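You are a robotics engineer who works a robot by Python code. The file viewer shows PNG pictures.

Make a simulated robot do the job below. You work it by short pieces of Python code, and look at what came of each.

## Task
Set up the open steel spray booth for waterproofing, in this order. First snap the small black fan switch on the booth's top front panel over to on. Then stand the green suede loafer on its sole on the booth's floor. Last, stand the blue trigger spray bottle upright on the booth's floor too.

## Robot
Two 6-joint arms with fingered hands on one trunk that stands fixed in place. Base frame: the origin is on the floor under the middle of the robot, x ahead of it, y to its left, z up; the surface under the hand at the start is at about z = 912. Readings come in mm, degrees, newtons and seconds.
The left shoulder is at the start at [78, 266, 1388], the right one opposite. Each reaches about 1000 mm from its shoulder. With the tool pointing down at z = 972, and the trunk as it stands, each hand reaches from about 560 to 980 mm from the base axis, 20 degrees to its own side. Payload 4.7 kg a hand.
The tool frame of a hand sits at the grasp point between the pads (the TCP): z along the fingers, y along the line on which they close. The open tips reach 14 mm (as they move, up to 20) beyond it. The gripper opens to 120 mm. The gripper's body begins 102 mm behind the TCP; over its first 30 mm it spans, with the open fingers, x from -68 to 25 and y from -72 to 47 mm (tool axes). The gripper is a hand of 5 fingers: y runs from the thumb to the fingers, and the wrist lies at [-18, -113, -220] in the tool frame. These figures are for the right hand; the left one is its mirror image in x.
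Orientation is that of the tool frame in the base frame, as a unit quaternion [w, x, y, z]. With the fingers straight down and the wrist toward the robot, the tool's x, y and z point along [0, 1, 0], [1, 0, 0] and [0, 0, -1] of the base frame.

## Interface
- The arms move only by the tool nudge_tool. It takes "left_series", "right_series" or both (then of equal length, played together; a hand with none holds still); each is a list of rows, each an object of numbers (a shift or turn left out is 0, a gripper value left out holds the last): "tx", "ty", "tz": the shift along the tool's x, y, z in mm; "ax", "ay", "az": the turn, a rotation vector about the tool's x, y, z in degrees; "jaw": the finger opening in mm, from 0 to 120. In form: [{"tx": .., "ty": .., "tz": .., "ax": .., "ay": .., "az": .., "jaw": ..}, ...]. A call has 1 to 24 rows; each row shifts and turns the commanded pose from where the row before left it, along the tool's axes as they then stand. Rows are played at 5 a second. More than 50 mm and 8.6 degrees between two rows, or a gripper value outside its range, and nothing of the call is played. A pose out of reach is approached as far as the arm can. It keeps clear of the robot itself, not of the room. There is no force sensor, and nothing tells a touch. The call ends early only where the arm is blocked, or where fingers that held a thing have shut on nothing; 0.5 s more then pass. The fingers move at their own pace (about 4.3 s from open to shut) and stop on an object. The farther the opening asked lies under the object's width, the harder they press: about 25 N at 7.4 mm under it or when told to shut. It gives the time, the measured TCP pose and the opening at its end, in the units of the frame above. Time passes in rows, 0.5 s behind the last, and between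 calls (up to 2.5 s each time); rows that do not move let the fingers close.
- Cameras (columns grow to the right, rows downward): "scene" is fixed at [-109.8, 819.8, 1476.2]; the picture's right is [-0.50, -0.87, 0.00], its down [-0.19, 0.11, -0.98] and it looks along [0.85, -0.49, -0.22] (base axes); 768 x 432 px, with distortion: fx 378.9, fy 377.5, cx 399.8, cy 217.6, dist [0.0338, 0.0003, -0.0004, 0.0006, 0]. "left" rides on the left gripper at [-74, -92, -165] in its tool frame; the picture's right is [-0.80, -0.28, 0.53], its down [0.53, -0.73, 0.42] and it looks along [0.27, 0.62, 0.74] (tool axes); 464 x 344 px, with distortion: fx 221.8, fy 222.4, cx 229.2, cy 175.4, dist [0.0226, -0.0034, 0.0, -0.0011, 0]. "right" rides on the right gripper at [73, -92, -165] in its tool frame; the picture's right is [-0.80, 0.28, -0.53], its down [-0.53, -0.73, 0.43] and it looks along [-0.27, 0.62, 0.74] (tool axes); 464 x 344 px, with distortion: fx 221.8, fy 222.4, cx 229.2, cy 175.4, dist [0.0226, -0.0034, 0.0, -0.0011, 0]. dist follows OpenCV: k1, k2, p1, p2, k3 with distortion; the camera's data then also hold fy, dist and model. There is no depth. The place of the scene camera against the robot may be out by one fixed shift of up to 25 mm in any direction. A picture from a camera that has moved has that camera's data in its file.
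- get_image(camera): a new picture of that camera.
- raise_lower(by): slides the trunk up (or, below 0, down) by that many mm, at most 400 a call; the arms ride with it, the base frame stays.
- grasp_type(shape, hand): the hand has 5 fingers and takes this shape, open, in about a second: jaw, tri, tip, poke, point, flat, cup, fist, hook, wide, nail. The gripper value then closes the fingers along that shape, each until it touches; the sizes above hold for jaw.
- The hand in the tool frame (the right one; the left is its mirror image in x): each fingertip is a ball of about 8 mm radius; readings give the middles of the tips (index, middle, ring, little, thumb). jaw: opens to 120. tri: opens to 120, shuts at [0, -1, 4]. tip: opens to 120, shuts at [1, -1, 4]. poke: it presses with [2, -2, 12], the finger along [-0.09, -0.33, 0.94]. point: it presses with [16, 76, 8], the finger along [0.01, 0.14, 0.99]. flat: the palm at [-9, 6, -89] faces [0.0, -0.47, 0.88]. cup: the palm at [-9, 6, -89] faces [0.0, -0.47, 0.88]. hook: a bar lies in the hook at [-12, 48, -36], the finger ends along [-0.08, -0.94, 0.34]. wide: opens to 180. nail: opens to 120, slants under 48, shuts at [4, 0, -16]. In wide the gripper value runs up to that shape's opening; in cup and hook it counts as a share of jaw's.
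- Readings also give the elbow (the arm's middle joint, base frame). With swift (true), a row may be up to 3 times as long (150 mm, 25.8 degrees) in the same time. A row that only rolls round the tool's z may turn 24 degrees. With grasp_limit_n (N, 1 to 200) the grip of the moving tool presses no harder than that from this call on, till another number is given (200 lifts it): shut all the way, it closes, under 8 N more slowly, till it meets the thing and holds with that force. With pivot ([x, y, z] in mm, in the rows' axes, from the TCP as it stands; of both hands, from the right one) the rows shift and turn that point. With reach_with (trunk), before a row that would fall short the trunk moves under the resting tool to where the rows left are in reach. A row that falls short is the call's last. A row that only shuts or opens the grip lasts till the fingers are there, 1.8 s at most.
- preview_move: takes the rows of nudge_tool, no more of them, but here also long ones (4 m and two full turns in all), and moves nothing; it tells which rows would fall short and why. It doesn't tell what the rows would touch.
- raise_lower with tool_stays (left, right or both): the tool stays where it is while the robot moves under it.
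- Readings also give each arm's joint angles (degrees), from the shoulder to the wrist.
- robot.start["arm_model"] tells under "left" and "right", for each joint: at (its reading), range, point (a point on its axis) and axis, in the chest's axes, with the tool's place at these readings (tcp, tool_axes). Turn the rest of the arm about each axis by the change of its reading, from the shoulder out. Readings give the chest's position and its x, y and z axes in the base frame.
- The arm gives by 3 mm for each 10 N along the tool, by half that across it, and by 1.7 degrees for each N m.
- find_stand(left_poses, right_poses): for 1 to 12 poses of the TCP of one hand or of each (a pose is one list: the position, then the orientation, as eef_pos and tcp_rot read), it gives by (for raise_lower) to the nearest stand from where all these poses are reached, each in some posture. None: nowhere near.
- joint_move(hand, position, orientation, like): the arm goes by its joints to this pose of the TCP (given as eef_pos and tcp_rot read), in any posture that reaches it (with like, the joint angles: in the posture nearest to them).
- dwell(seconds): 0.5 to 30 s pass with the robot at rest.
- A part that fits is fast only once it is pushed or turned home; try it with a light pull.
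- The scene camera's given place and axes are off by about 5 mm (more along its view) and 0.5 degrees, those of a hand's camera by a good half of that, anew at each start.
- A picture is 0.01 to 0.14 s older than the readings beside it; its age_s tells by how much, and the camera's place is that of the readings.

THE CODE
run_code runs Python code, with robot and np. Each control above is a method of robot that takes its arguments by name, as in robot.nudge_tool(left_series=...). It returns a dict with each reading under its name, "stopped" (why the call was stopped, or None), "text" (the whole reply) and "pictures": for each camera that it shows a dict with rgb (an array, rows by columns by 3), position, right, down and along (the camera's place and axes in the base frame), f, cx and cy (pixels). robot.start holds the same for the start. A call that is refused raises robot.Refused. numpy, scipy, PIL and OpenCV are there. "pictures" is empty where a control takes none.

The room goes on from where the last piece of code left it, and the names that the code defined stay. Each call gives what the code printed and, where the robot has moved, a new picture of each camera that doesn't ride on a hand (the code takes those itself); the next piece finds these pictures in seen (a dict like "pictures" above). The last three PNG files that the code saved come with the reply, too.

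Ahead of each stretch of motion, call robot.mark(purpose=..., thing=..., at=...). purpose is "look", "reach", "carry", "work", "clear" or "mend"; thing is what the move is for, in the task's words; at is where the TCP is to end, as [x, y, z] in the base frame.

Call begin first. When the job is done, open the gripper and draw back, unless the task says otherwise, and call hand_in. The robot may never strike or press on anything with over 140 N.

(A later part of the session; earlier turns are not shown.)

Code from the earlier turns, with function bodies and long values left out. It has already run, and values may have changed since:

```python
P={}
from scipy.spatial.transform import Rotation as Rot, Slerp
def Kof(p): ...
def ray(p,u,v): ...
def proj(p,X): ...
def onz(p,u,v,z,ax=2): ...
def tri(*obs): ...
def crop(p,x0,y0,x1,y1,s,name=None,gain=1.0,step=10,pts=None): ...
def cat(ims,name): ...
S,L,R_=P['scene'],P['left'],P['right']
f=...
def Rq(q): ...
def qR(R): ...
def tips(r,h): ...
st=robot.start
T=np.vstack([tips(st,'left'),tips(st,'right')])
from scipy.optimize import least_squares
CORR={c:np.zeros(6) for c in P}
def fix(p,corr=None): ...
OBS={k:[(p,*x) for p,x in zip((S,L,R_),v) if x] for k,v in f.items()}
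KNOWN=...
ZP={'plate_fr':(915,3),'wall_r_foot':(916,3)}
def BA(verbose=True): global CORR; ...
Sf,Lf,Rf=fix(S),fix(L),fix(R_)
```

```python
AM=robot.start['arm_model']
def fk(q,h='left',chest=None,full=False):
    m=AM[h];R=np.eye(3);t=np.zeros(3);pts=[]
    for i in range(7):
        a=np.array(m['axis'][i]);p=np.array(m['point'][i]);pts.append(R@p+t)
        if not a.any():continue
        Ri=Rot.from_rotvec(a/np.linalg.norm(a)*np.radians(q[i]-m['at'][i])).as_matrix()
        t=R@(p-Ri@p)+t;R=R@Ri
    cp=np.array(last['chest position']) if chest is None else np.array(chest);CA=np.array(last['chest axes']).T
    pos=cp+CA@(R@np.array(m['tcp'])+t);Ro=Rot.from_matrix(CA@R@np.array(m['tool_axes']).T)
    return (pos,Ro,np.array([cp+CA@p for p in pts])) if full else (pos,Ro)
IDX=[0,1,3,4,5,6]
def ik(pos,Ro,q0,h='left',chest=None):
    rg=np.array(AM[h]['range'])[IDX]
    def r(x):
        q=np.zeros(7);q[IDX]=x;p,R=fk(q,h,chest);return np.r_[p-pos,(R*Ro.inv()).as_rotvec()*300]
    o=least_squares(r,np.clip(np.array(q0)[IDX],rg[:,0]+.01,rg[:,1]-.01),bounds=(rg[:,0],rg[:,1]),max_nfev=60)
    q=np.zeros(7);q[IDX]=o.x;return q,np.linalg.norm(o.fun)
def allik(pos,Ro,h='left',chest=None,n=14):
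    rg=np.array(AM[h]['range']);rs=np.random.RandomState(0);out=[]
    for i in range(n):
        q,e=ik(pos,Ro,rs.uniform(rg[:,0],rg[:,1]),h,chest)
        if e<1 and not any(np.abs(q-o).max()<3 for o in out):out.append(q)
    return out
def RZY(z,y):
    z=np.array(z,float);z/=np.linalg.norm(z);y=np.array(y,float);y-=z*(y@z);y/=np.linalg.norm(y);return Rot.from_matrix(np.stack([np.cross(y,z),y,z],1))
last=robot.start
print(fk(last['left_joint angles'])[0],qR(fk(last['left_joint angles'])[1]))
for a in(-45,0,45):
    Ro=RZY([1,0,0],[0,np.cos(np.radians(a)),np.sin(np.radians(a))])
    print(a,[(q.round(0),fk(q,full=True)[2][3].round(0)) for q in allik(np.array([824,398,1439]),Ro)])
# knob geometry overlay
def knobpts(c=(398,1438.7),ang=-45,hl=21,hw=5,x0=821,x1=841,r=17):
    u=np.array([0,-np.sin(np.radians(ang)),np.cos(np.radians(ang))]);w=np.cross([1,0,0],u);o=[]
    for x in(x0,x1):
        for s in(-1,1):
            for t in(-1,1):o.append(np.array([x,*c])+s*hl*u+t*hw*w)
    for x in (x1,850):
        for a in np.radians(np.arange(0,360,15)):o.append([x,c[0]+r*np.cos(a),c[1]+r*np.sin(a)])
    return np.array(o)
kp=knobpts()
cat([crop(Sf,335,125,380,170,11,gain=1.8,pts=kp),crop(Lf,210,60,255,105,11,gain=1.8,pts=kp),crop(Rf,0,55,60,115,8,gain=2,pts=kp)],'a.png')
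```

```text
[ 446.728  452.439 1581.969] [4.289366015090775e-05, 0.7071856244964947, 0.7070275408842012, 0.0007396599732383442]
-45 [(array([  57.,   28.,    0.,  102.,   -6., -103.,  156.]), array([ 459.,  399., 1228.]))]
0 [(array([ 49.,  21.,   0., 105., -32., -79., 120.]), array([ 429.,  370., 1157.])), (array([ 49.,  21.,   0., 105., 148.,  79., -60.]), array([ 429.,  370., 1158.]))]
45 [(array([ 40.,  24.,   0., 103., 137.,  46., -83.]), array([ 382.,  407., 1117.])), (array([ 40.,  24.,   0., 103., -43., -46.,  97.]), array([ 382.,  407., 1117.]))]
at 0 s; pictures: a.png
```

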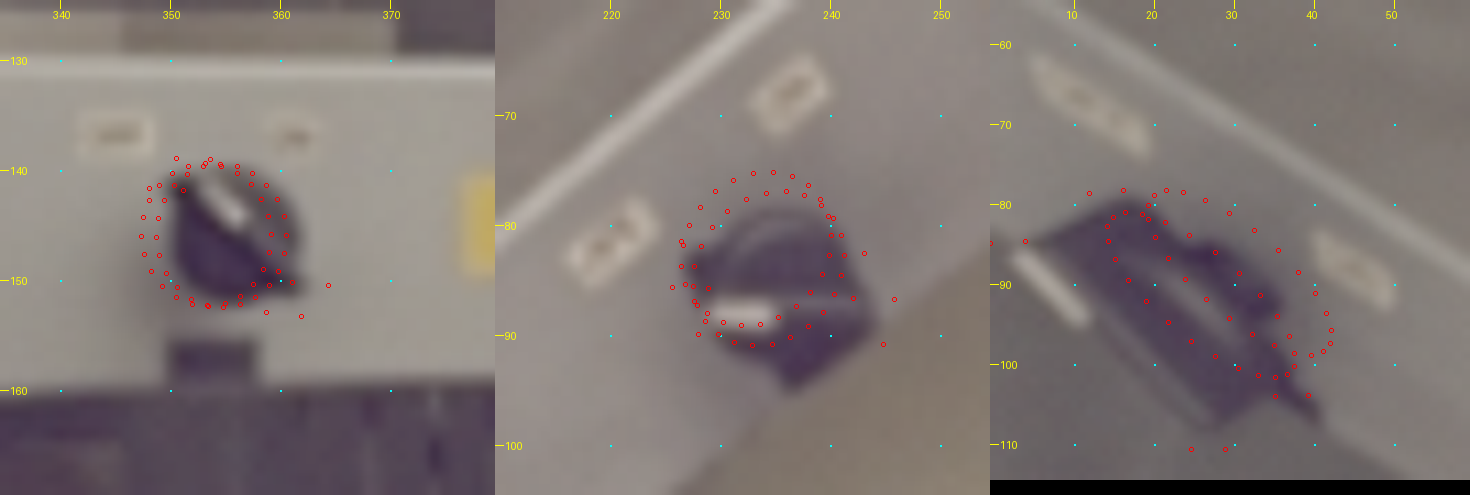

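```python
def Rk(a): return RZY([1,0,0],[0,np.cos(np.radians(a)),np.sin(np.radians(a))])
for a in(135,180,225):
    print(a,[(q.round(0),fk(q,full=True)[2][3].round(0)) for q in allik(np.array([824,398,1439]),Rk(a))])
print('shoe',[(q.round(0),fk(q,full=True)[2][3].round(0)) for q in allik(np.array([560,470,960]),RZY([0,0,-1],[1,0,0]))])
print('shoe place',[(q.round(0),fk(q,full=True)[2][3].round(0)) for q in allik(np.array([800,150,960]),RZY([0,0,-1],[1,0,0]))])
def track(poses,q0=None,chest=None,pr=True):
    q=np.array(last['left_joint angles'] if q0 is None else q0);Q=[]
    for p,Ro in poses:
        q,e=ik(np.array(p)-OFFS,Ro,q,chest=chest);Q.append(q)
        if pr:
            J=fk(q,chest=chest,full=True)[2];print(np.round(p),q.round(0),round(e,1),'elb',J[3].round(0),'wr',J[5].round(0))
    return Q
OFFS=np.array(last['left_eef_pos'])-fk(last['left_joint angles'])[0]
def lin(p0,R0,p1,R1,n):
    s=Slerp([0,1],Rot.concatenate([R0,R1]));return [(np.array(p0)*(1-t)+np.array(p1)*t,s(t)) for t in np.linspace(0,1,n+1)[1:]]
p0=np.array(last['left_eef_pos']);R0=Rq(last['left_tcp_rot'])
for a in(-45,135):
    print(a,np.degrees((Rk(a)*R0.inv()).magnitude()));track(lin(p0,R0,[770,398,1439],Rk(a),12))
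```

```text
135 [(array([ 38.,  46.,   0.,  94., -87.,  16.,  94.]), array([ 339.,  543., 1186.])), (array([ 38.,  46.,   0.,  94.,  93., -16., -86.]), array([ 339.,  543., 1186.]))]
180 [(array([ 45.,  51.,   0.,  91., -94.,  46.,  71.]), array([ 358.,  562., 1246.])), (array([  45.,   51.,    0.,   91.,   86.,  -46., -109.]), array([ 358.,  562., 1246.]))]
225 [(array([  54.,   49.,    0.,   93., -116.,   77.,   50.]), array([ 402.,  534., 1283.])), (array([  54.,   49.,    0.,   93.,   64.,  -77., -130.]), array([ 402.,  534., 1283.]))]
shoe [(array([   6.,   44.,    0.,  112., -143.,   76., -163.]), array([ 142.,  562., 1084.])), (array([  6.,  44.,   0., 112.,  37., -76.,  17.]), array([ 142.,  562., 1084.]))]
shoe place [(array([ 42.,   1.,   0.,  74.,  -3., -77.,  12.]), array([ 381.,  234., 1083.]))]
-45 148.56808525228996
[ 477.  452. 1568.] [ 20. 140.   0. 104. 133. -58.  29.] 0.0 elb [  30.  545. 1709.] wr [ 343.  479. 1780.]
[ 504.  447. 1557.] [ 19. 137.   0. 107. 127. -53.  44.] 0.0 elb [  38.  559. 1697.] wr [ 352.  484. 1754.]
[ 531.  442. 1545.] [ 18. 135.   0. 110. 120. -47.  61.] 0.0 elb [  47.  570. 1688.] wr [ 361.  484. 1726.]
[ 557.  437. 1533.] [ 15. 134.   0. 113. 112. -40.  80.] 0.0 elb [  57.  572. 1686.] wr [ 371.  478. 1697.]
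[ 584.  432. 1521.] [ 10. 136.   0. 116. 101. -33. 102.] 0.0 elb [  69.  563. 1696.] wr [ 381.  468. 1668.]
[ 610.  427. 1510.] [  4. 140.   0. 118.  85. -26. 132.] 0.0 elb [  88.  539. 1716.] wr [ 395.  453. 1638.]
[ 637.  422. 1498.] [ -4. 147.   0. 120.  60. -22. 172.] 0.0 elb [ 118.  502. 1741.] wr [ 411.  433. 1610.]
[ 664.  418. 1486.] [ -6. 147.   0. 116.  70. -19. 172.] 40.7 elb [ 127.  501. 1740.] wr [ 425.  447. 1614.]
[ 690.  413. 1474.] [ -8. 147.   0. 113.  80. -17. 172.] 79.8 elb [ 139.  502. 1737.] wr [ 440.  462. 1613.]
[ 717.  408. 1463.] [-12. 147.   0. 110.  91. -13. 172.] 117.1 elb [ 153.  503. 1733.] wr [ 454.  479. 1606.]
[ 743.  403. 1451.] [-15. 147.   0. 107. 102.  -9. 172.] 152.2 elb [ 168.  505. 1727.] wr [ 467.  495. 1594.]
[ 770.  398. 1439.] [-19. 147.   0. 105. 113.  -5. 172.] 185.1 elb [ 183.  507. 1721.] wr [ 477.  508. 1576.]
135 98.51996167768102
[ 477.  452. 1568.] [ 21. 141.   0. 107. 129. -55.  17.] 0.0 elb [  23.  539. 1713.] wr [ 335.  461. 1776.]
[ 504.  447. 1557.] [ 21. 138.   0. 112. 120. -46.  21.] 0.0 elb [  28.  551. 1703.] wr [ 338.  454. 1746.]
[ 531.  442. 1545.] [ 20. 136.   0. 117. 107. -38.  28.] 0.0 elb [  36.  563. 1693.] wr [ 343.  449. 1713.]
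[ 557.  437. 1533.] [ 18. 134.   0. 121.  89. -31.  39.] 0.0 elb [  49.  573. 1685.] wr [ 351.  446. 1678.]
[ 584.  432. 1521.] [ 13. 134.   0. 123.  63. -24.  59.] 0.0 elb [  64.  576. 1683.] wr [ 362.  445. 1641.]
[ 610.  427. 1510.] [  6. 135.   0. 125.  23. -22.  91.] 0.0 elb [  85.  569. 1690.] wr [ 377.  446. 1603.]
[ 637.  422. 1498.] [ -4. 139.   0. 125. -13. -29. 123.] 0.0 elb [ 116.  551. 1703.] wr [ 395.  449. 1564.]
[ 664.  418. 1486.] [-15. 144.   0. 124. -33. -43. 139.] 0.0 elb [ 160.  524. 1715.] wr [ 417.  454. 1524.]
[ 690.  413. 1474.] [-24. 147.   0. 120. -44. -56. 145.] 8.9 elb [ 202.  510. 1711.] wr [ 438.  469. 1487.]
[ 717.  408. 1463.] [-31. 147.   0. 117. -54. -64. 147.] 32.9 elb [ 226.  515. 1695.] wr [ 451.  494. 1459.]
[ 743.  403. 1451.] [-36. 147.   0. 112. -61. -71. 147.] 61.6 elb [ 242.  519. 1681.] wr [ 463.  518. 1439.]
[ 770.  398. 1439.] [-39. 147.   0. 109. -67. -76. 146.] 93.7 elb [ 254.  522. 1670.] wr [ 471.  539. 1425.]
at 0 s; pictures: none, as the robot has not moved
```

```python
q0=np.array(last['left_joint angles'])
for a,seed in((135,[38,46,0,94,93,-16,-86]),(-45,[57,28,0,102,-6,-103,156])):
  for xx in (750,):
    q1,e=ik(np.array([xx,398,1439])-OFFS,Rk(a),seed);print(a,q1.round(0),e)
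    for t in np.linspace(0,1,11):
        p,R,J=fk(q0*(1-t)+q1*t,full=True);print(round(t,1),(p+OFFS).round(0),R.apply([0,0,1]).round(2),R.apply([0,1,0]).round(2),J[3].round(0))
    track(lin([xx,398,1439],Rk(a),[823,398,1439],Rk(a),3)+[([823,398,1439],Rk(a+d)) for d in (25,50,75,100)],q1)
```

```text
135 [ 29.  53.   0. 109.  62. -12. -48.] 4.400154492296889e-13
0.0 [ 451.  457. 1580.] [ 0.  0. -1.] [ 1. -0.  0.] [  21.  528. 1721.]
0.1 [ 486.  486. 1557.] [ 0.11  0.02 -0.99] [ 0.98 -0.14  0.11] [  39.  577. 1680.]
0.2 [ 524.  506. 1533.] [ 0.24  0.04 -0.97] [ 0.94 -0.27  0.22] [  60.  617. 1632.]
0.3 [ 563.  518. 1509.] [ 0.37  0.04 -0.93] [ 0.86 -0.39  0.33] [  84.  649. 1580.]
0.4 [ 601.  521. 1487.] [ 0.51  0.03 -0.86] [ 0.76 -0.49  0.43] [ 110.  671. 1523.]
0.5 [ 637.  515. 1467.] [ 0.64  0.01 -0.77] [ 0.64 -0.56  0.52] [ 138.  684. 1465.]
0.6 [ 671.  501. 1452.] [ 0.76 -0.01 -0.65] [ 0.51 -0.62  0.6 ] [ 167.  685. 1405.]
0.7 [ 700.  482. 1441.] [ 0.86 -0.02 -0.51] [ 0.37 -0.66  0.65] [ 196.  676. 1347.]
0.8 [ 723.  457. 1436.] [ 0.94 -0.03 -0.35] [ 0.23 -0.69  0.69] [ 224.  657. 1290.]
0.9 [ 740.  428. 1435.] [ 0.98 -0.03 -0.18] [ 0.11 -0.7   0.7 ] [ 251.  629. 1237.]
1.0 [ 750.  398. 1439.] [ 1.  0. -0.] [ 0.   -0.71  0.71] [ 276.  591. 1188.]
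[ 774.  398. 1439.] [ 32.  50.   0. 105.  73. -13. -61.] 0.0 elb [ 297.  575. 1184.] wr [ 550.  487. 1373.]
[ 799.  398. 1439.] [ 35.  48.   0. 100.  81. -15. -72.] 0.0 elb [ 317.  559. 1183.] wr [ 574.  487. 1373.]
[ 823.  398. 1439.] [ 37.  46.   0.  95.  89. -16. -82.] 0.0 elb [ 337.  544. 1185.] wr [ 598.  487. 1373.]
[ 823  398 1439] [ 41.  50.   0.  93.  90. -32. -99.] 0.0 elb [ 344.  561. 1220.] wr [ 598.  506. 1419.]
[ 823  398 1439] [  46.   52.    0.   93.   83.  -50. -110.] 0.0 elb [ 360.  563. 1251.] wr [ 598.  505. 1468.]
[ 823  398 1439] [  51.   51.    0.   93.   72.  -68. -121.] 0.0 elb [ 384.  549. 1274.] wr [ 598.  483. 1513.]
[ 823  398 1439] [  56.   47.    0.   95.   58.  -84. -134.] 0.0 elb [ 412.  522. 1286.] wr [ 598.  444. 1544.]
-45 [  54.   30.    0.  118.   -4. -115.  156.] 1.498433334181948
0.0 [ 451.  457. 1580.] [ 0.  0. -1.] [ 1. -0.  0.] [  21.  528. 1721.]
0.1 [ 462.  502. 1543.] [ 0.01 -0.07 -1.  ] [ 0.99  0.16 -0.  ] [  38.  588. 1667.]
0.2 [ 487.  536. 1504.] [ 0.05 -0.13 -0.99] [0.95 0.32 0.01] [  66.  635. 1606.]
0.3 [ 523.  557. 1468.] [ 0.14 -0.19 -0.97] [0.88 0.48 0.03] [ 103.  666. 1540.]
0.4 [ 568.  563. 1439.] [ 0.26 -0.25 -0.93] [0.77 0.63 0.05] [ 150.  680. 1475.]
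0.5 [ 617.  557. 1418.] [ 0.42 -0.29 -0.86] [0.64 0.77 0.05] [ 202.  677. 1411.]
0.6 [ 664.  539. 1408.] [ 0.59 -0.32 -0.74] [ 0.48  0.88 -0.  ] [ 257.  656. 1354.]
0.7 [ 706.  511. 1408.] [ 0.75 -0.31 -0.58] [ 0.31  0.94 -0.11] [ 312.  618. 1304.]
0.8 [ 736.  477. 1416.] [ 0.88 -0.26 -0.38] [ 0.16  0.95 -0.28] [ 364.  565. 1263.]
0.9 [ 751.  439. 1428.] [ 0.97 -0.16 -0.18] [ 0.06  0.87 -0.49] [ 408.  498. 1233.]
1.0 [ 751.  398. 1439.] [ 1. -0.  0.] [ 0.    0.71 -0.71] [ 443.  421. 1213.]
[ 774.  398. 1439.] [  55.   29.    0.  113.   -5. -112.  156.] 0.0 elb [ 449.  412. 1217.] wr [ 550.  301. 1508.]
[ 799.  398. 1439.] [  56.   28.    0.  108.   -5. -108.  156.] 0.0 elb [ 454.  404. 1221.] wr [ 574.  301. 1508.]
[ 823.  398. 1439.] [  57.   28.    0.  104.   -6. -104.  155.] 0.0 elb [ 460.  396. 1227.] wr [ 598.  301. 1508.]
[ 823  398 1439] [ 53.  23.   0. 105. -23. -93. 134.] 0.0 elb [ 447.  372. 1187.] wr [ 598.  281. 1463.]
[ 823  398 1439] [ 48.  21.   0. 106. -34. -76. 116.] 0.0 elb [ 424.  368. 1149.] wr [ 599.  282. 1413.]
[ 823  398 1439] [ 43.  22.   0. 105. -40. -58. 103.] 0.0 elb [ 397.  385. 1123.] wr [ 599.  305. 1369.]
[ 823  398 1439] [ 38.  26.   0. 104. -43. -40.  91.] 0.0 elb [ 372.  420. 1114.] wr [ 599.  343. 1338.]
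at 0 s; pictures: none, as the robot has not moved
```

```python
CMD=[np.array(last['left_eef_pos'],float),Rq(last['left_tcp_rot'])]
def rows_of(poses,jaws=None,start=None):
    p,R=start or CMD;rows=[]
    for i,(p1,R1) in enumerate(poses):
        t=R.inv().apply(np.array(p1)-p);a=np.degrees((R.inv()*R1).as_rotvec())
        row=dict(tx=float(t[0]),ty=float(t[1]),tz=float(t[2]),ax=float(a[0]),ay=float(a[1]),az=float(a[2]))
        if jaws is not None:
            j=jaws[i] if hasattr(jaws,'__len__') else jaws
            if j is not None: row['jaw']=float(j)
        rows.append(row);p,R=np.array(p1,float),R1
    return rows
def stepsz(rows): return max(np.linalg.norm([r['tx'],r['ty'],r['tz']]) for r in rows),max(np.linalg.norm([r['ax'],r['ay'],r['az']]) for r in rows)
def show(r):
    R=Rq(r['left_tcp_rot'])
    print('t',r['time_s'],'stopped',r['stopped'],'pos',r['left_eef_pos'],'z',R.apply([0,0,1]).round(3),'y',R.apply([0,1,0]).round(3),'gap',r['left_finger_gap'],'q',r['left_joint angles'],'chest',r['chest position'])
    print('  err',(np.array(r['left_eef_pos'])-CMD[0]).round(1),np.degrees((R*CMD[1].inv()).as_rotvec()).round(1),'tips',r['left_fingertips'])
def go(poses,jaws=None,**kw):
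    global last,CMD
    rows=rows_of(poses,jaws)
    r=robot.nudge_tool(left_series=rows,**kw);last=r
    CMD=[np.array(poses[-1][0],float),poses[-1][1]];show(r)
    if r['stopped']: print(r['text'])
    return r
def snap(c):
    p=robot.get_image(camera=c)['pictures'][c];p['cam']=c;return p
def ease(n,k=0.6):
    t=np.linspace(0,1,n+1)[1:];return (1-k)*t+k*(3*t*t-2*t**3)
def jpath(p1,R1,seed,n):
    qa,_=ik(CMD[0]-OFFS,CMD[1],last['left_joint angles']);qb,e=ik(np.array(p1)-OFFS,R1,seed);assert e<1,e
    out=[]
    for t in ease(n):
        p,R=fk(qa*(1-t)+qb*t);out.append((p+OFFS,R))
    return out
path=jpath([750,398,1439],Rk(135),[38,46,0,94,93,-16,-86],18)
rows=rows_of(path,40);print(stepsz(rows))
pv=robot.preview_move(left_series=rows);print(pv['text'])
```

```text
(np.float64(30.79391353062055), np.float64(7.586415826728371))
left hand would fall short: row 9, 10, 11, 12, 13, 14, 15, 16 (row 9: joint 4 at its end (1 is at the shoulder); short by 4.0 mm and 1.0 degrees; another posture of the arm reaches the last pose; with reach_with the robot looks for a place from which the rows are in reach)
left fingertips at the last pose, as now bent (base frame): [[753.0, 343.0, 1484.0], [754.0, 357.0, 1498.0], [749.0, 371.0, 1513.0], [727.0, 385.0, 1524.0], [752.0, 445.0, 1392.0]]
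at 0 s; pictures: scene
```

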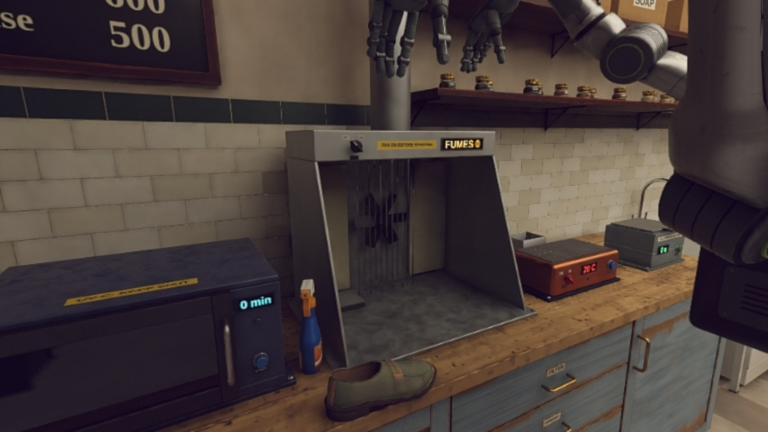

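```python
def jmove(p,R,like):
    global last,CMD
    r=robot.joint_move(hand='left',position=[float(v) for v in p],orientation=qR(R),like=[float(v) for v in like]);last=r;CMD=[np.array(p,float),R];show(r)
    if r['stopped']: print(r['text'])
    return r
robot.mark(purpose='reach',thing='fan switch',at=[823,398,1439])
r=jmove([750,398,1439],Rk(135),[29,53,0,109,62,-12,-48])
L1=snap('left');S1=snap('scene');st1=r
print(np.array(r['left_eef_pos'])-fk(r['left_joint angles'])[0], r['right_eef_pos'])
kp=knobpts(hl=20,hw=3,x1=836,r=15)
crop(fix(L1),0,0,464,344,3,'a.png',gain=1.5,step=20,pts=kp)
```

```text
Traceback (most recent call last):
  File "code10", line 8, in <module>
    r=jmove([750,398,1439],Rk(135),[29,53,0,109,62,-12,-48])
  File "code10", line 4, in jmove
    r=robot.joint_move(hand='left',position=[float(v) for v in p],orientation=qR(R),like=[float(v) for v in like]);last=r;CMD=[np.array(p,float),R];show(r)
Refused: it found no way there; nothing moved
at 0 s; pictures: scene
```

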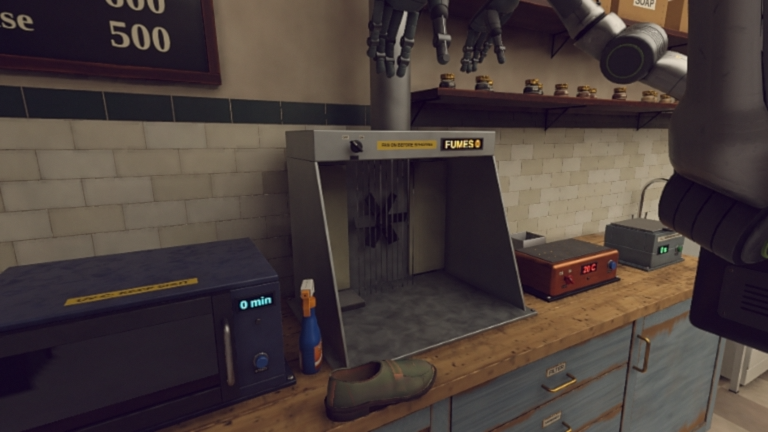

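```python
for x in (700,750,790,823):
    for a in (135,-45):
        r=robot.find_stand(left_poses=[[x,398,1439]+qR(Rk(a))]);print(x,a,r['text'][:200])
def jac(q):
    p,R=fk(q);J=[]
    for i in IDX:
        d=np.zeros(7);d[i]=.01;p2,R2=fk(q+d);J.append(np.r_[(p2-p)/300,(R2*R.inv()).as_rotvec()]/np.radians(.01))
    return np.array(J).T
for q1 in ([29,53,0,109,62,-12,-48],[55,29,0,113,-5,-112,156]):
    print([round(np.linalg.det(jac(q0*(1-t)+np.array(q1)*t)),2) for t in np.linspace(0,1,11)])
print(np.linalg.det(jac(np.array([6,44,0,112,37,-76,17.]))))
```

```text
700 135 by: 0.0
700 -45 by: None
750 135 by: 0.0
750 -45 by: 0.0
790 135 by: 0.0
790 -45 by: 0.0
823 135 by: 0.0
823 -45 by: 0.0
[np.float64(-0.95), np.float64(-0.67), np.float64(-0.39), np.float64(-0.14), np.float64(0.08), np.float64(0.25), np.float64(0.38), np.float64(0.44), np.float64(0.45), np.float64(0.41), np.float64(0.32)]
[np.float64(-0.95), np.float64(-0.65), np.float64(-0.31), np.float64(0.06), np.float64(0.42), np.float64(0.77), np.float64(1.07), np.float64(1.32), np.float64(1.49), np.float64(1.58), np.float64(1.59)]
1.558826258413632
at 0 s; pictures: scene
```

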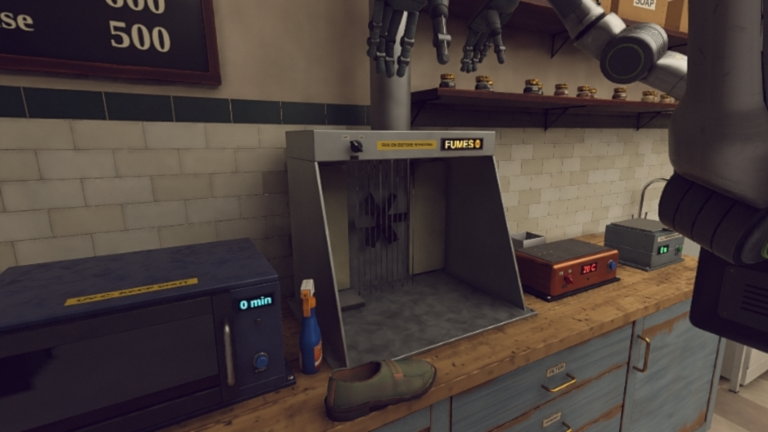

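```python
q1=np.array([29,53,0,109,62,-12,-48.])
robot.mark(purpose='reach',thing='fan switch',at=[823,398,1439])
for t in (0.6,0.7,0.5):
    q=q0*(1-t)+q1*t;p,R=fk(q)
    try:
        r=jmove(p+OFFS,R,q);print('ok',t,q);break
    except robot.Refused as e: print(t,e)
```

```text
t 4.5 stopped None pos [670.9, 501.9, 1452.8] z [ 0.761 -0.006 -0.649] y [ 0.505 -0.621  0.599] gap 119.8 q [-15.2, 130.5, 0.0, 104.3, 79.7, 20.7, 14.7] chest [4.8, 4.3, 1387.2]
  err [0.  0.2 0.7] [-0.1 -0.1  0.1] tips [[-6.6, 67.7, 4.2], [12.5, 67.5, 5.9], [32.7, 69.7, 0.7], [51.8, 66.8, -21.9], [0.7, -69.6, 3.1]]
ok 0.6 [ 25.72  88.76   0.   106.4   91.64 -32.68 -22.68]
at 5 s; pictures: scene
```

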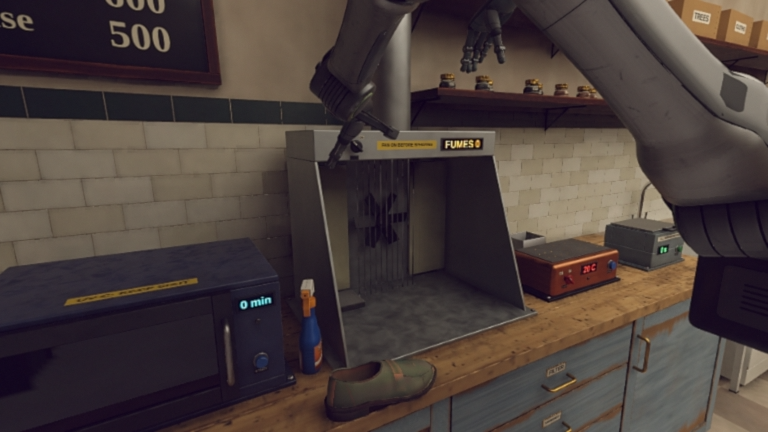

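```python
print(r['text'])
L1=snap('left');S1=snap('scene');st1=last
print(np.array(last['left_eef_pos'])-fk(last['left_joint angles'])[0])
OFFS=np.array(last['left_eef_pos'])-fk(last['left_joint angles'])[0]
def sols(p,R,chest=None,n=30): 
    for q in allik(np.array(p)-OFFS,R,chest=chest,n=n): print('   ',q.round(0),round(np.linalg.det(jac(q)),2),np.linalg.svd(jac(q))[1][-1].round(3))
sols(*CMD)
for a in (135,180,225,-45):
  for x in (760,823):
    print(a,x);sols([x,398,1439],Rk(a))
kp=knobpts(hl=20,hw=3,x1=836,r=15)
crop(fix(L1),0,0,464,344,3,'a.png',gain=1.5,step=20,pts=kp)
```

```text
time_s: 4.5
left_eef_pos: [670.9, 501.9, 1452.8]
left_tcp_rot: [0.185, 0.818, 0.394, 0.376]
left_finger_gap: 119.8
left_shape: jaw
left_fingertips: [[-6.6, 67.7, 4.2], [12.5, 67.5, 5.9], [32.7, 69.7, 0.7], [51.8, 66.8, -21.9], [0.7, -69.6, 3.1]]
left_joint angles: [-15.2, 130.5, 0.0, 104.3, 79.7, 20.7, 14.7]
left_elbow: [140.6, 594.3, 1649.3]
right_eef_pos: [704.0, 92.6, 1649.8]
right_tcp_rot: [0.0, 0.707, 0.707, -0.002]
right_finger_gap: 119.6
right_shape: jaw
right_fingertips: [[6.9, 68.2, 4.2], [-13.6, 67.9, 5.1], [-33.1, 69.7, 0.5], [-50.7, 67.1, -22.0], [0.6, -69.6, 2.7]]
right_joint angles: [124.5, 3.0, 0.0, 27.6, 13.1, -110.0, 29.6]
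right_elbow: [410.6, -79.8, 1636.3]
trunk travel left (down, up): [-864.0, 76.0]
chest position: [4.8, 4.3, 1387.2]
chest axes: [[1.0, 0.0, -0.0039], [0.0, 1.0, -0.0028], [0.0039, 0.0028, 1.0]]
[ 5.476  3.241 -3.231]
    [-15. 131.   0. 104.  79.  21.  16.] 0.24 0.131
    [ 25.  89.   0. 107. -88.  32. 157.] -0.36 0.19
    [ -15.  131.    0.  104. -101.  -21. -164.] -0.24 0.131
    [ 25.  89.   0. 107.  92. -32. -23.] 0.36 0.19
135 760
    [  30.   52.    0.  107. -114.   12.  127.] -0.34 0.081
    [ 30.  52.   0. 108.  66. -12. -53.] 0.34 0.081
135 823
    [ 37.  46.   0.  95. -92.  16.  99.] -0.57 0.099
    [ 37.  46.   0.  95.  88. -16. -81.] 0.57 0.099
180 760
    [ 37.  59.   0. 105. -96.  41.  82.] -1.01 0.248
    [ 37.  59.   0. 105.  84. -41. -98.] 1.01 0.248
180 823
    [ 44.  52.   0.  93. -95.  46.  73.] -1.44 0.278
    [  44.   52.    0.   93.   85.  -46. -107.] 1.44 0.278
225 760
    [  48.   56.    0.  107. -111.   77.   61.] -1.52 0.411
    [  48.   56.    0.  107.   69.  -77. -119.] 1.52 0.411
225 823
    [  54.   49.    0.   95. -116.   78.   52.] -1.97 0.445
    [  54.   49.    0.   95.   64.  -78. -128.] 1.97 0.445
-45 760
    [  54.   30.    0.  116.   -4. -114.  156.] 1.46 0.369
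-45 823
    [  57.   28.    0.  104.   -6. -104.  155.] 1.98 0.461
at 5 s; pictures: a.png
```

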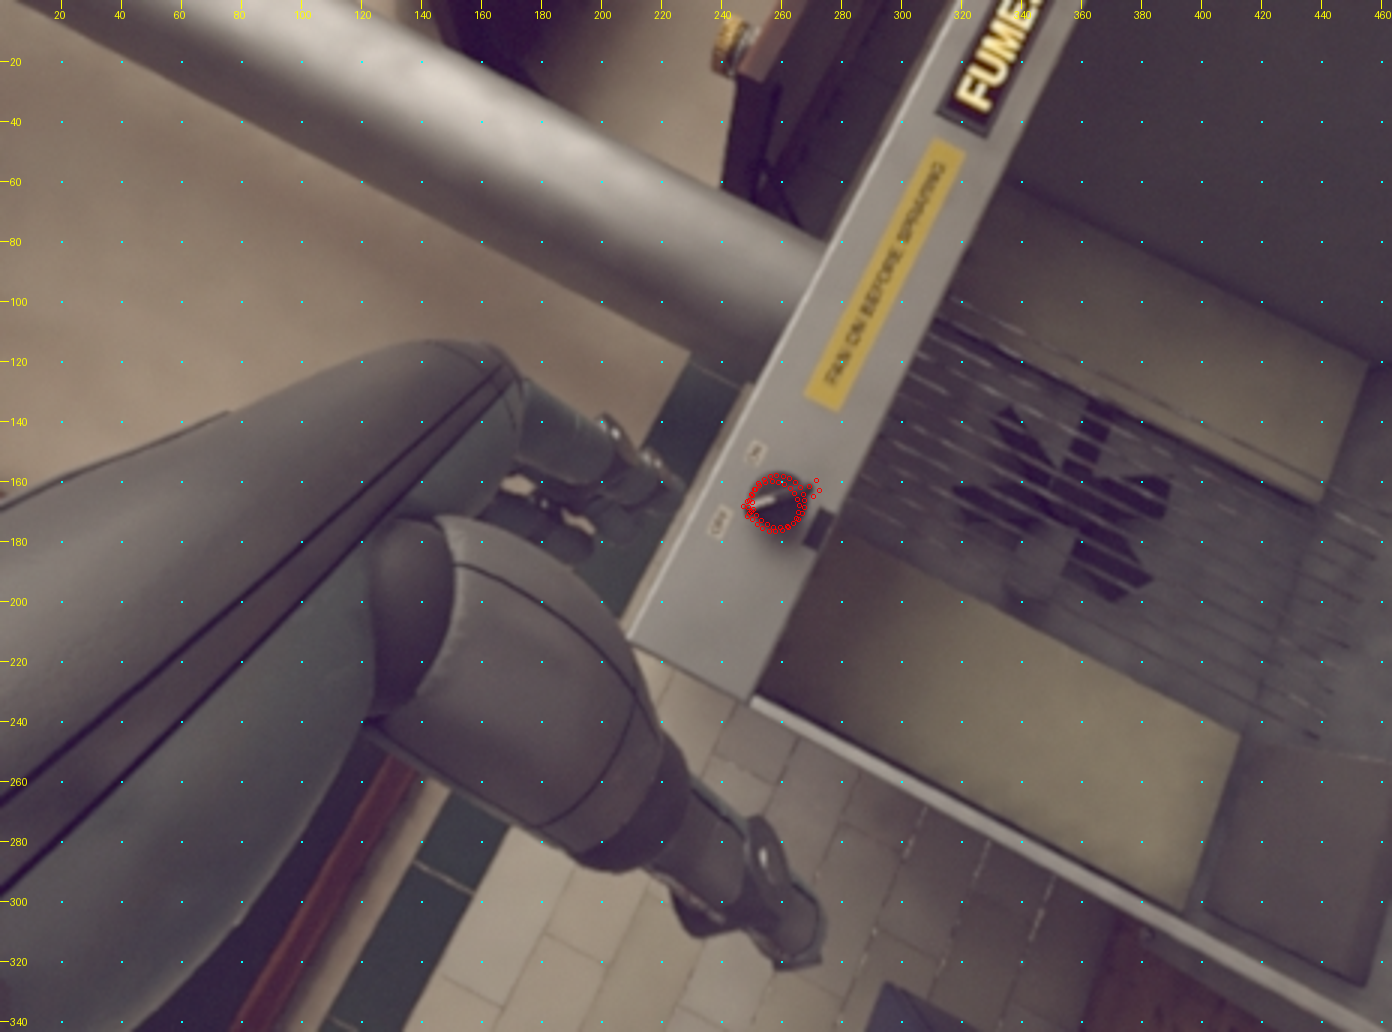

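```python
qa=np.array(last['left_joint angles'])
for x,tilt in ((740,0),(720,20),(700,30)):
    Rg=Rot.from_rotvec([0,np.radians(tilt),0])*Rk(135);pg=np.array([x,398+tilt*2.8,1439])
    for qb in allik(pg-OFFS,Rg,n=20):
        print(x,tilt,qb.round(0))
        print('   ',[list((fk(qa*(1-t)+qb*t)[0]+OFFS).round(0).astype(int).tolist()) for t in np.linspace(0,1,9)])
```

```text
740 0 [ 27.  55.   0. 111.  56. -11. -41.]
    [[671, 502, 1453], [663, 527, 1454], [661, 542, 1449], [665, 546, 1441], [674, 539, 1432], [688, 520, 1425], [705, 489, 1423], [724, 448, 1427], [740, 398, 1439]]
740 0 [  27.   55.    0.  111. -124.   11.  139.]
    [[671, 502, 1453], [648, 503, 1439], [635, 503, 1419], [635, 501, 1398], [647, 494, 1383], [669, 482, 1377], [695, 462, 1384], [721, 433, 1405], [740, 398, 1439]]
720 20 [ 27.  72.   0. 110.  71. -23. -31.]
    [[671, 502, 1453], [666, 526, 1459], [663, 542, 1459], [665, 551, 1456], [670, 550, 1450], [679, 540, 1443], [691, 520, 1438], [706, 492, 1437], [720, 454, 1439]]
720 20 [  27.   72.    0.  110. -109.   23.  149.]
    [[671, 502, 1453], [648, 492, 1452], [631, 485, 1442], [623, 480, 1428], [625, 478, 1413], [639, 476, 1402], [663, 472, 1401], [691, 465, 1413], [720, 454, 1439]]
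700 30 [ 26.  80.   0. 107. -94.  28. 146.]
    [[671, 502, 1453], [650, 489, 1459], [632, 480, 1457], [620, 475, 1447], [618, 473, 1434], [626, 475, 1422], [644, 478, 1417], [670, 481, 1421], [700, 482, 1439]]
700 30 [ 26.  80.   0. 107.  86. -28. -34.]
    [[671, 502, 1453], [668, 528, 1463], [665, 547, 1466], [665, 558, 1465], [668, 561, 1460], [673, 555, 1453], [681, 539, 1446], [690, 515, 1441], [700, 482, 1439]]
at 5 s; pictures: none, as the robot has not moved
```

```python
robot.mark(purpose='reach',thing='fan switch',at=[823,398,1439])
for x,tilt,seed in ((740,0,[27,55,0,111,56,-11,-41]),(730,10,[27,63,0,110,62,-17,-34]),(720,20,[27,72,0,110,71,-23,-31])):
    Rg=Rot.from_rotvec([0,np.radians(tilt),0])*Rk(135);pg=np.array([x,398+tilt*2.8,1439])
    q,e=ik(pg-OFFS,Rg,seed)
    try:
        r=jmove(pg,Rg,q);print('ok',x,q);break
    except robot.Refused as e: print(x,e)
```

```text
740 it found no way there; nothing moved
730 it found no way there; nothing moved
720 it found no way there; nothing moved
at 5 s; pictures: scene
```

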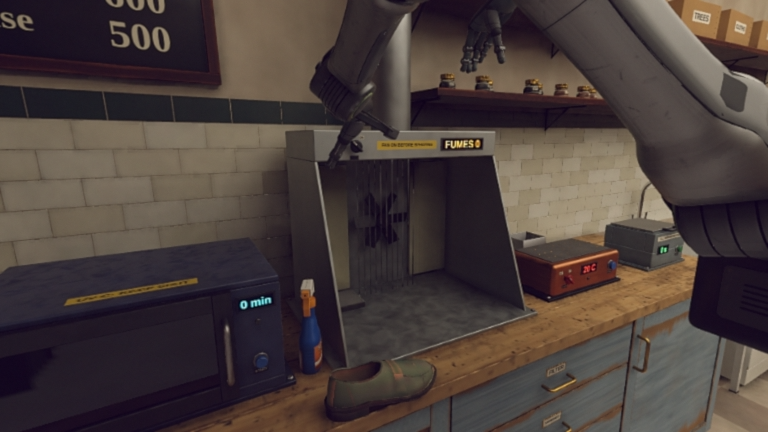

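```python
qa,_=ik(CMD[0]-OFFS,CMD[1],last['left_joint angles'])
def pv(path,start=None):
    t=robot.preview_move(left_series=rows_of(path,None,start))['text'];return t.split('\nleft fingertips')[0]
for n in (8,11,14,17,20,24):
    path=jpath([750,398,1439],Rk(135),[29,53,0,109,62,-12,-48],n);print(n,np.round(stepsz(rows_of(path)),1),pv(path))
print([round(np.linalg.det(jac(qa*(1-t)+np.array(q1)*t)),3) for t in np.linspace(0,1,21)])
```

```text
8 [49.9  6.4] left hand would fall short: row 6, 7, 8 (row 6: joint 2 at its end (1 is at the shoulder); short by 19.0 mm and 2.0 degrees; another posture of the arm reaches the last pose; with reach_with the robot looks for a place from which the rows are in reach)
11 [37.2  4.7] left hand would fall short: row 8, 9, 10, 11 (row 8: joint 2 at its end (1 is at the shoulder); short by 12.0 mm and 1.0 degrees; another posture of the arm reaches the last pose; with reach_with the robot looks for a place from which the rows are in reach)
14 [29.3  3.7] left hand would fall short: row 10, 11, 12, 13, 14 (row 10: joint 2 at its end (1 is at the shoulder); short by 7.0 mm and 1.0 degrees; another posture of the arm reaches the last pose; with reach_with the robot looks for a place from which the rows are in reach)
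17 [24.  3.] left hand would fall short: row 12, 13, 14, 15, 16, 17 (row 12: joint 2 at its end (1 is at the shoulder); short by 3.0 mm and 0.0 degrees; another posture of the arm reaches the last pose; with reach_with the robot looks for a place from which the rows are in reach)
20 [20.6  2.6] left hand would fall short: row 15, 16, 17, 18, 19, 20 (row 15: joint 2 at its end (1 is at the shoulder); short by 21.0 mm and 2.0 degrees; another posture of the arm reaches the last pose; with reach_with the robot looks for a place from which the rows are in reach)
24 [17.2  2.1] left hand would fall short: row 17, 18, 19, 20, 21, 22, 23, 24 (row 17: joint 2 at its end (1 is at the shoulder); short by 5.0 mm and 1.0 degrees; another posture of the arm reaches the last pose; with reach_with the robot looks for a place from which the rows are in reach)
[np.float64(0.242), np.float64(0.182), np.float64(0.129), np.float64(0.082), np.float64(0.041), np.float64(0.008), np.float64(-0.018), np.float64(-0.036), np.float64(-0.047), np.float64(-0.05), np.float64(-0.046), np.float64(-0.035), np.float64(-0.016), np.float64(0.008), np.float64(0.039), np.float64(0.076), np.float64(0.118), np.float64(0.164), np.float64(0.214), np.float64(0.268), np.float64(0.324)]
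at 5 s; pictures: scene
```

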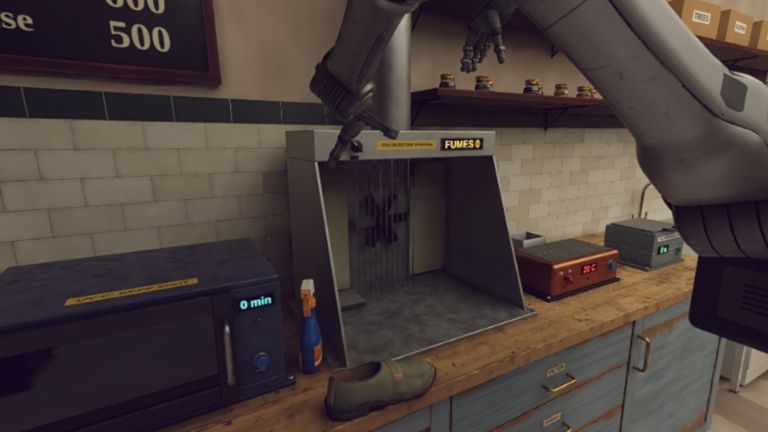

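```python
cands=[([700,400,1439],135),([670,400,1439],135),([680,420,1400],135),([700,400,1439],150),([640,400,1430],135),([700,400,1370],135),([650,400,1370],135)]
done=False
for pg,a in cands:
    pg=np.array(pg,float);Rg=Rk(a)
    ss=allik(pg-OFFS,Rg,n=16)
    ss.sort(key=lambda q:np.linalg.norm(q-q1))
    print(pg,a,[q.round(0) for q in ss])
    if not ss or any(q[1]>105 for q in ss): continue
    Q=track(lin(pg,Rg,[823,398,1439],Rk(135),10),ss[0],pr=False);print('   then',Q[-1].round(0),'min J6',min(abs(q[5]) for q in Q).round(1))
```

```text
[ 700.  400. 1439.] 135 [array([ 22.,  60.,   0., 118.,  28.,  -9.,  -8.]), array([  22.,   60.,    0.,  118., -152.,    9.,  172.])]
   then [ 37.  46.   0.  95.  88. -16. -81.] min J6 9.5
[ 670.  400. 1439.] 135 [array([ 18.,  65.,   0., 122.,  -2., -10.,  25.])]
   then [ 37.  46.   0.  95.  88. -16. -81.] min J6 9.2
[ 680.  420. 1400.] 135 [array([  15.,   63.,    0.,  118.,  153.,    3., -134.]), array([ 15.,  63.,   0., 118., -27.,  -3.,  46.])]
   then [ 37.  46.   0.  95.  88. -16. -81.] min J6 1.7
[ 700.  400. 1439.] 150 [array([ 24.,  65.,   0., 116.,  70., -13., -57.]), array([  24.,   65.,    0.,  116., -110.,   13.,  123.])]
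   then [ 37.  46.   0.  95.  88. -16. -81.] min J6 14.1
[ 640.  400. 1430.] 135 [array([  12.,   70.,    0.,  127.,  149.,   12., -124.]), array([ 12.,  70.,   0., 127., -31., -12.,  56.])]
   then [ 37.  46.   0.  95.  88. -16. -81.] min J6 1.3
[ 700.  400. 1370.] 135 [array([ 17.,  54.,   0., 116.,  52.,  -4., -40.]), array([  17.,   54.,    0.,  116., -128.,    4.,  140.])]
   then [ 37.  46.   0.  95.  88. -16. -81.] min J6 5.4
[ 650.  400. 1370.] 135 [array([   9.,   60.,    0.,  124.,  142.,    6., -126.]), array([  9.,  60.,   0., 124., -38.,  -6.,  54.])]
   then [ 37.  46.   0.  95.  88. -16. -81.] min J6 0.5
at 5 s; pictures: none, as the robot has not moved
```

```python
cands=[([700,410,1439],140,20),([670,410,1430],140,20),([700,410,1390],140,20),([660,410,1390],145,25),([620,420,1400],145,25)]
robot.mark(purpose='reach',thing='fan switch',at=[823,398,1439])
for pg,a,tilt in cands:
    pg=np.array(pg,float);Rg=Rot.from_rotvec([0,np.radians(tilt),0])*Rk(a)
    ss=allik(pg-OFFS,Rg,n=20)
    ss.sort(key=lambda q:np.linalg.norm(q-q1))
    print(pg,a,[q.round(0) for q in ss])
    if not ss or any(q[1]>105 for q in ss): continue
    if ik(pg-OFFS,Rg,last['left_joint angles'])[1]<5: print('elbow-up reaches');continue
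    try:
        r=jmove(pg,Rg,ss[0]);print('ok');break
    except robot.Refused as e: print(e)
```

```text
[ 700.  410. 1439.] 140 [array([ 29.,  70.,   0., 116.,  63., -29., -26.]), array([  29.,   70.,    0.,  116., -117.,   29.,  154.])]
it found no way there; nothing moved
[ 670.  410. 1430.] 140 [array([ 22.,  77.,   0., 121.,  56., -23., -14.]), array([  22.,   77.,    0.,  121., -124.,   23.,  166.])]
elbow-up reaches
[ 700.  410. 1390.] 140 [array([ 23.,  67.,   0., 117.,  61., -26., -28.]), array([  24.,   67.,    0.,  117., -119.,   26.,  152.])]
it found no way there; nothing moved
[ 660.  410. 1390.] 145 [array([ 20.,  77.,   0., 121.,  67., -25., -26.]), array([  20.,   77.,    0.,  121., -113.,   25.,  154.])]
elbow-up reaches
[ 620.  420. 1400.] 145 [array([  7.,  96.,   0., 125.,  31.,  -8.,  20.]), array([   7.,   96.,    0.,  125., -149.,    8., -160.])]
elbow-up reaches
at 5 s; pictures: scene
```

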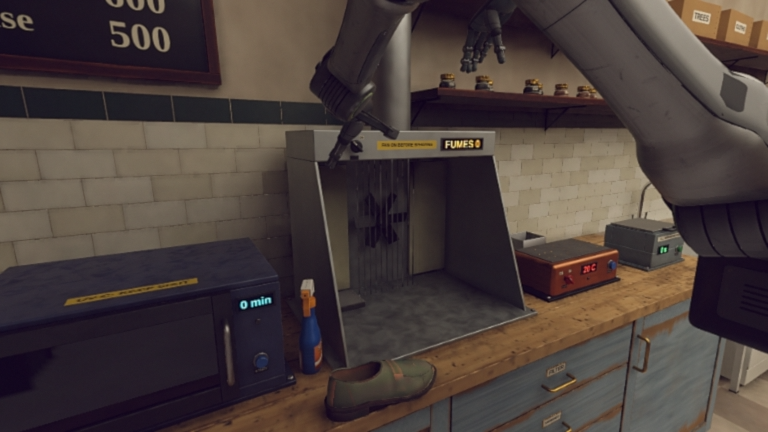

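```python
def wj(q):
    w=fk(q,full=True)[2][5];J=[]
    for i in (0,1,3):
        d=np.zeros(7);d[i]=.01;J.append((fk(q+d,full=True)[2][5]-w)/np.radians(.01))
    return np.array(J).T
ts=np.linspace(0,1,201);dets=[np.linalg.det(wj(qa*(1-t)+q1*t)) for t in ts];tf=ts[np.argmin(np.abs(dets))];qf=qa*(1-tf)+q1*tf
U,s,V=np.linalg.svd(wj(qf));nrm=U[:,2]*np.sign(U[1,2]);print(tf,qf,s,nrm,V[2],fk(qf)[0]+OFFS)
def PQ(q):
    p,R=fk(q);return p+OFFS,R
import time
t0=time.time()
for d in (0,1,2,3,5,8,12,20):
    path=[]
    for t in list(np.linspace(0,tf,4)[1:])+list(np.linspace(tf,1,9)[1:]):
        p,R=PQ(qa*(1-t)+q1*t);path.append((p+nrm*d*(abs(t-tf)<1e-6),R))
    print(d,pv(path)[:170])
print(time.time()-t0)
```

```text
0.265 [ -3.604 110.087   0.    105.41   74.283  12.134  -1.123] [514.042 327.773   0.285] [-0.983  0.14   0.118] [-0.723  0.69  -0.04 ] [ 663.217  550.168 1451.686]
0 left hand would fall short: row 9, 10, 11 (row 9: joint 2 at its end (1 is at the shoulder); short by 27.0 mm and 3.0 degrees; another posture of the arm reaches the last
1 left hand would fall short: row 9, 10, 11 (row 9: joint 2 at its end (1 is at the shoulder); short by 27.0 mm and 3.0 degrees; another posture of the arm reaches the last
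2 left hand would fall short: row 9, 10, 11 (row 9: joint 2 at its end (1 is at the shoulder); short by 27.0 mm and 3.0 degrees; another posture of the arm reaches the last
3 left hand would fall short: row 9, 10, 11 (row 9: joint 2 at its end (1 is at the shoulder); short by 27.0 mm and 3.0 degrees; another posture of the arm reaches the last
5 left hand would fall short: row 7, 8, 9, 10, 11 (row 7: the arm can't take that pose from this posture; short by 7.0 mm and 1.0 degrees; another posture of the arm reache
8 left hand would fall short: row 3, 9, 10, 11 (row 3: the arm can't take that pose from this posture; short by 6.0 mm and 1.0 degrees; another posture of the arm reaches t
12 left hand would fall short: row 3, 9, 10, 11 (row 3: the arm can't take that pose from this posture; short by 10.0 mm and 2.0 degrees; another posture of the arm reaches 
20 left hand would fall short: row 3, 8, 9, 10, 11 (row 3: the arm can't take that pose from this posture; short by 18.0 mm and 3.0 degrees; another posture of the arm reach
2.1801321506500244
at 5 s; pictures: scene
```

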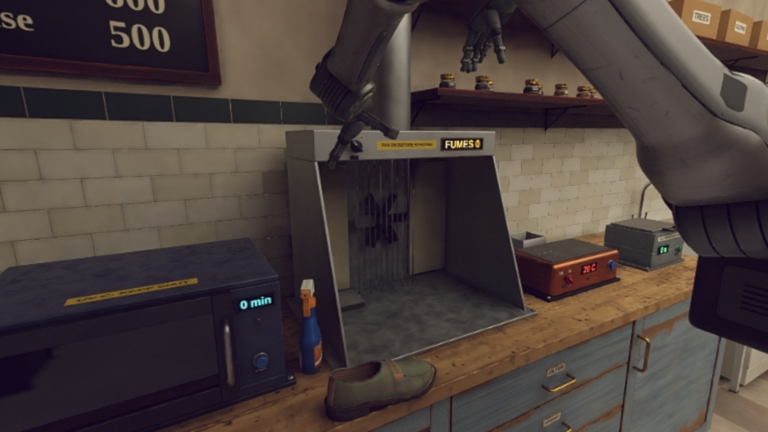

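```python
Wt=fk(qa)[1].inv().apply(fk(qa,full=True)[2][5]-fk(qa)[0]);print('wrist in tool',Wt)
def wr(q): return fk(q,full=True)[2][5]+OFFS
from scipy.optimize import brentq
def foldq(j1,j4):
    j2=brentq(lambda x:np.linalg.det(wj(np.array([j1,x,0,j4,0,0,0.]))),85,135);return np.array([j1,j2,0,j4,0,0,0.])
Rgoal=Rot.from_rotvec([0,np.radians(10),0])*Rk(135);pgoal=np.array([740,400,1436.]);wgoal=pgoal+Rgoal.apply(Wt)
print(wr(qa),wgoal,[ (j,wr(foldq(j,108)).round(0)) for j in (0,-5,-10,-15,-20,-25)])
def mkpath(j1a,dj,j4,d,fr,n2):
    sl=Slerp([0,1],Rot.concatenate([CMD[1],Rgoal]));W=[];F=[]
    def fw(j):
        q=foldq(j,j4);U=np.linalg.svd(wj(q))[0];n=U[:,2]*-np.sign(U[0,2]);return wr(q)+n*d
    w1=fw(j1a)
    for t in (.5,1):W.append(wr(qa)*(1-t)+w1*t);F.append(0)
    for t in np.linspace(0,1,n2+1)[1:]:W.append(fw(j1a-dj*t));F.append(fr*t)
    w2=W[-1]
    for t in np.linspace(0,1,8)[1:]:W.append(w2*(1-t)+wgoal*t);F.append(fr+(1-fr)*t)
    return [(w-sl(f_).apply(Wt),sl(f_)) for w,f_ in zip(W,F)]
for dj,n2 in ((8,2),(14,3)):
  for fr in (0.1,0.5):
    for d in (-2,0,2,4):
        path=mkpath(-3,dj,108,d,fr,n2);print(dj,fr,d,np.round(stepsz(rows_of(path)),1),pv(path)[:150])
```

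```text
wrist in tool [  17.869 -113.422 -220.295]
[ 453.458  587.689 1536.151] [ 511.319  492.837 1407.714] [(0, array([ 428.,  606., 1507.])), (-5, array([ 426.,  615., 1477.])), (-10, array([ 422.,  624., 1448.])), (-15, array([ 415.,  633., 1420.])), (-20, array([ 405.,  642., 1392.])), (-25, array([ 393.,  650., 1365.]))]
8 0.1 -2 [29.1  4. ] left hand would fall short: row 9, 10, 11 (row 9: joint 2 at its end (1 is at the shoulder); short by 22.0 mm and 3.0 degrees; another posture of the 
8 0.1 0 [29.5  4. ] left hand would fall short: row 9, 10, 11 (row 9: joint 2 at its end (1 is at the shoulder); short by 21.0 mm and 3.0 degrees; another posture of the 
8 0.1 2 [29.9  4. ] left hand would fall short: row 9, 10, 11 (row 9: joint 2 at its end (1 is at the shoulder); short by 20.0 mm and 3.0 degrees; another posture of the 
8 0.1 4 [30.3  4. ] left hand would fall short: row 2, 9, 10, 11 (row 2: the arm can't take that pose from this posture; short by 4.0 mm and 0.0 degrees; another posture 
8 0.5 -2 [29.1  7.8] left hand would fall short: row 9, 10, 11 (row 9: joint 2 at its end (1 is at the shoulder); short by 21.0 mm and 2.0 degrees; another posture of the 
8 0.5 0 [29.5  7.8] left hand would fall short: row 9, 10, 11 (row 9: joint 2 at its end (1 is at the shoulder); short by 20.0 mm and 2.0 degrees; another posture of the 
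8 0.5 2 [29.9  7.8] left hand would fall short: row 6, 7, 8, 9, 10, 11 (row 6: the arm can't take that pose from this posture; short by 20.0 mm and 2.0 degrees; another p
8 0.5 4 [30.3  7.8] left hand would fall short: row 2, 6, 7, 8, 9, 10, 11 (row 2: the arm can't take that pose from this posture; short by 4.0 mm and 0.0 degrees; another
14 0.1 -2 [31.  4.] left hand would fall short: row 10, 11, 12 (row 10: joint 2 at its end (1 is at the shoulder); short by 25.0 mm and 3.0 degrees; another posture of th
14 0.1 0 [31.1  4. ] left hand would fall short: row 10, 11, 12 (row 10: joint 2 at its end (1 is at the shoulder); short by 23.0 mm and 3.0 degrees; another posture of th
14 0.1 2 [31.3  4. ] left hand would fall short: row 10, 11, 12 (row 10: joint 2 at its end (1 is at the shoulder); short by 21.0 mm and 3.0 degrees; another posture of th
14 0.1 4 [31.4  4. ] left hand would fall short: row 2, 10, 11, 12 (row 2: the arm can't take that pose from this posture; short by 4.0 mm and 0.0 degrees; another posture
14 0.5 -2 [29.1  5.2] left hand would fall short: row 10, 11, 12 (row 10: joint 2 at its end (1 is at the shoulder); short by 22.0 mm and 2.0 degrees; another posture of th
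14 0.5 0 [29.5  5.2] left hand would fall short: row 10, 11, 12 (row 10: joint 2 at its end (1 is at the shoulder); short by 21.0 mm and 2.0 degrees; another posture of th
14 0.5 2 [29.9  5.2] left hand would fall short: row 10, 11, 12 (row 10: joint 2 at its end (1 is at the shoulder); short by 19.0 mm and 2.0 degrees; another posture of th
14 0.5 4 [30.3  5.2] left hand would fall short: row 2, 10, 11, 12 (row 2: the arm can't take that pose from this posture; short by 4.0 mm and 0.0 degrees; another posture
at 5 s; pictures: scene
```

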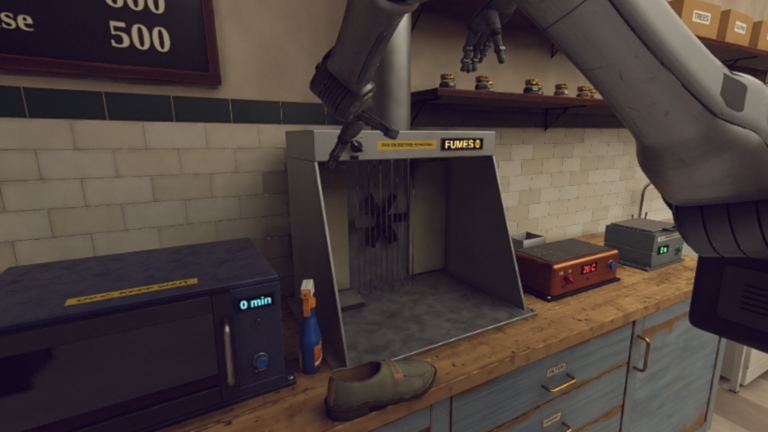

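```python
robot.mark(purpose='reach',thing='fan switch',at=[823,398,1439])
for x,tilt in ((740,0),(720,20)):
    Rg=Rot.from_rotvec([0,np.radians(tilt),0])*Rk(135);pg=np.array([x,398+tilt*0.5,1439])
    try:
        r=robot.joint_move(hand='left',position=pg.tolist(),orientation=qR(Rg));last=r;CMD=[pg,Rg];show(r);break
    except robot.Refused as e: print(x,e)
```

```text
740 it found no way there; nothing moved
720 it found no way there; nothing moved
at 5 s; pictures: scene
```

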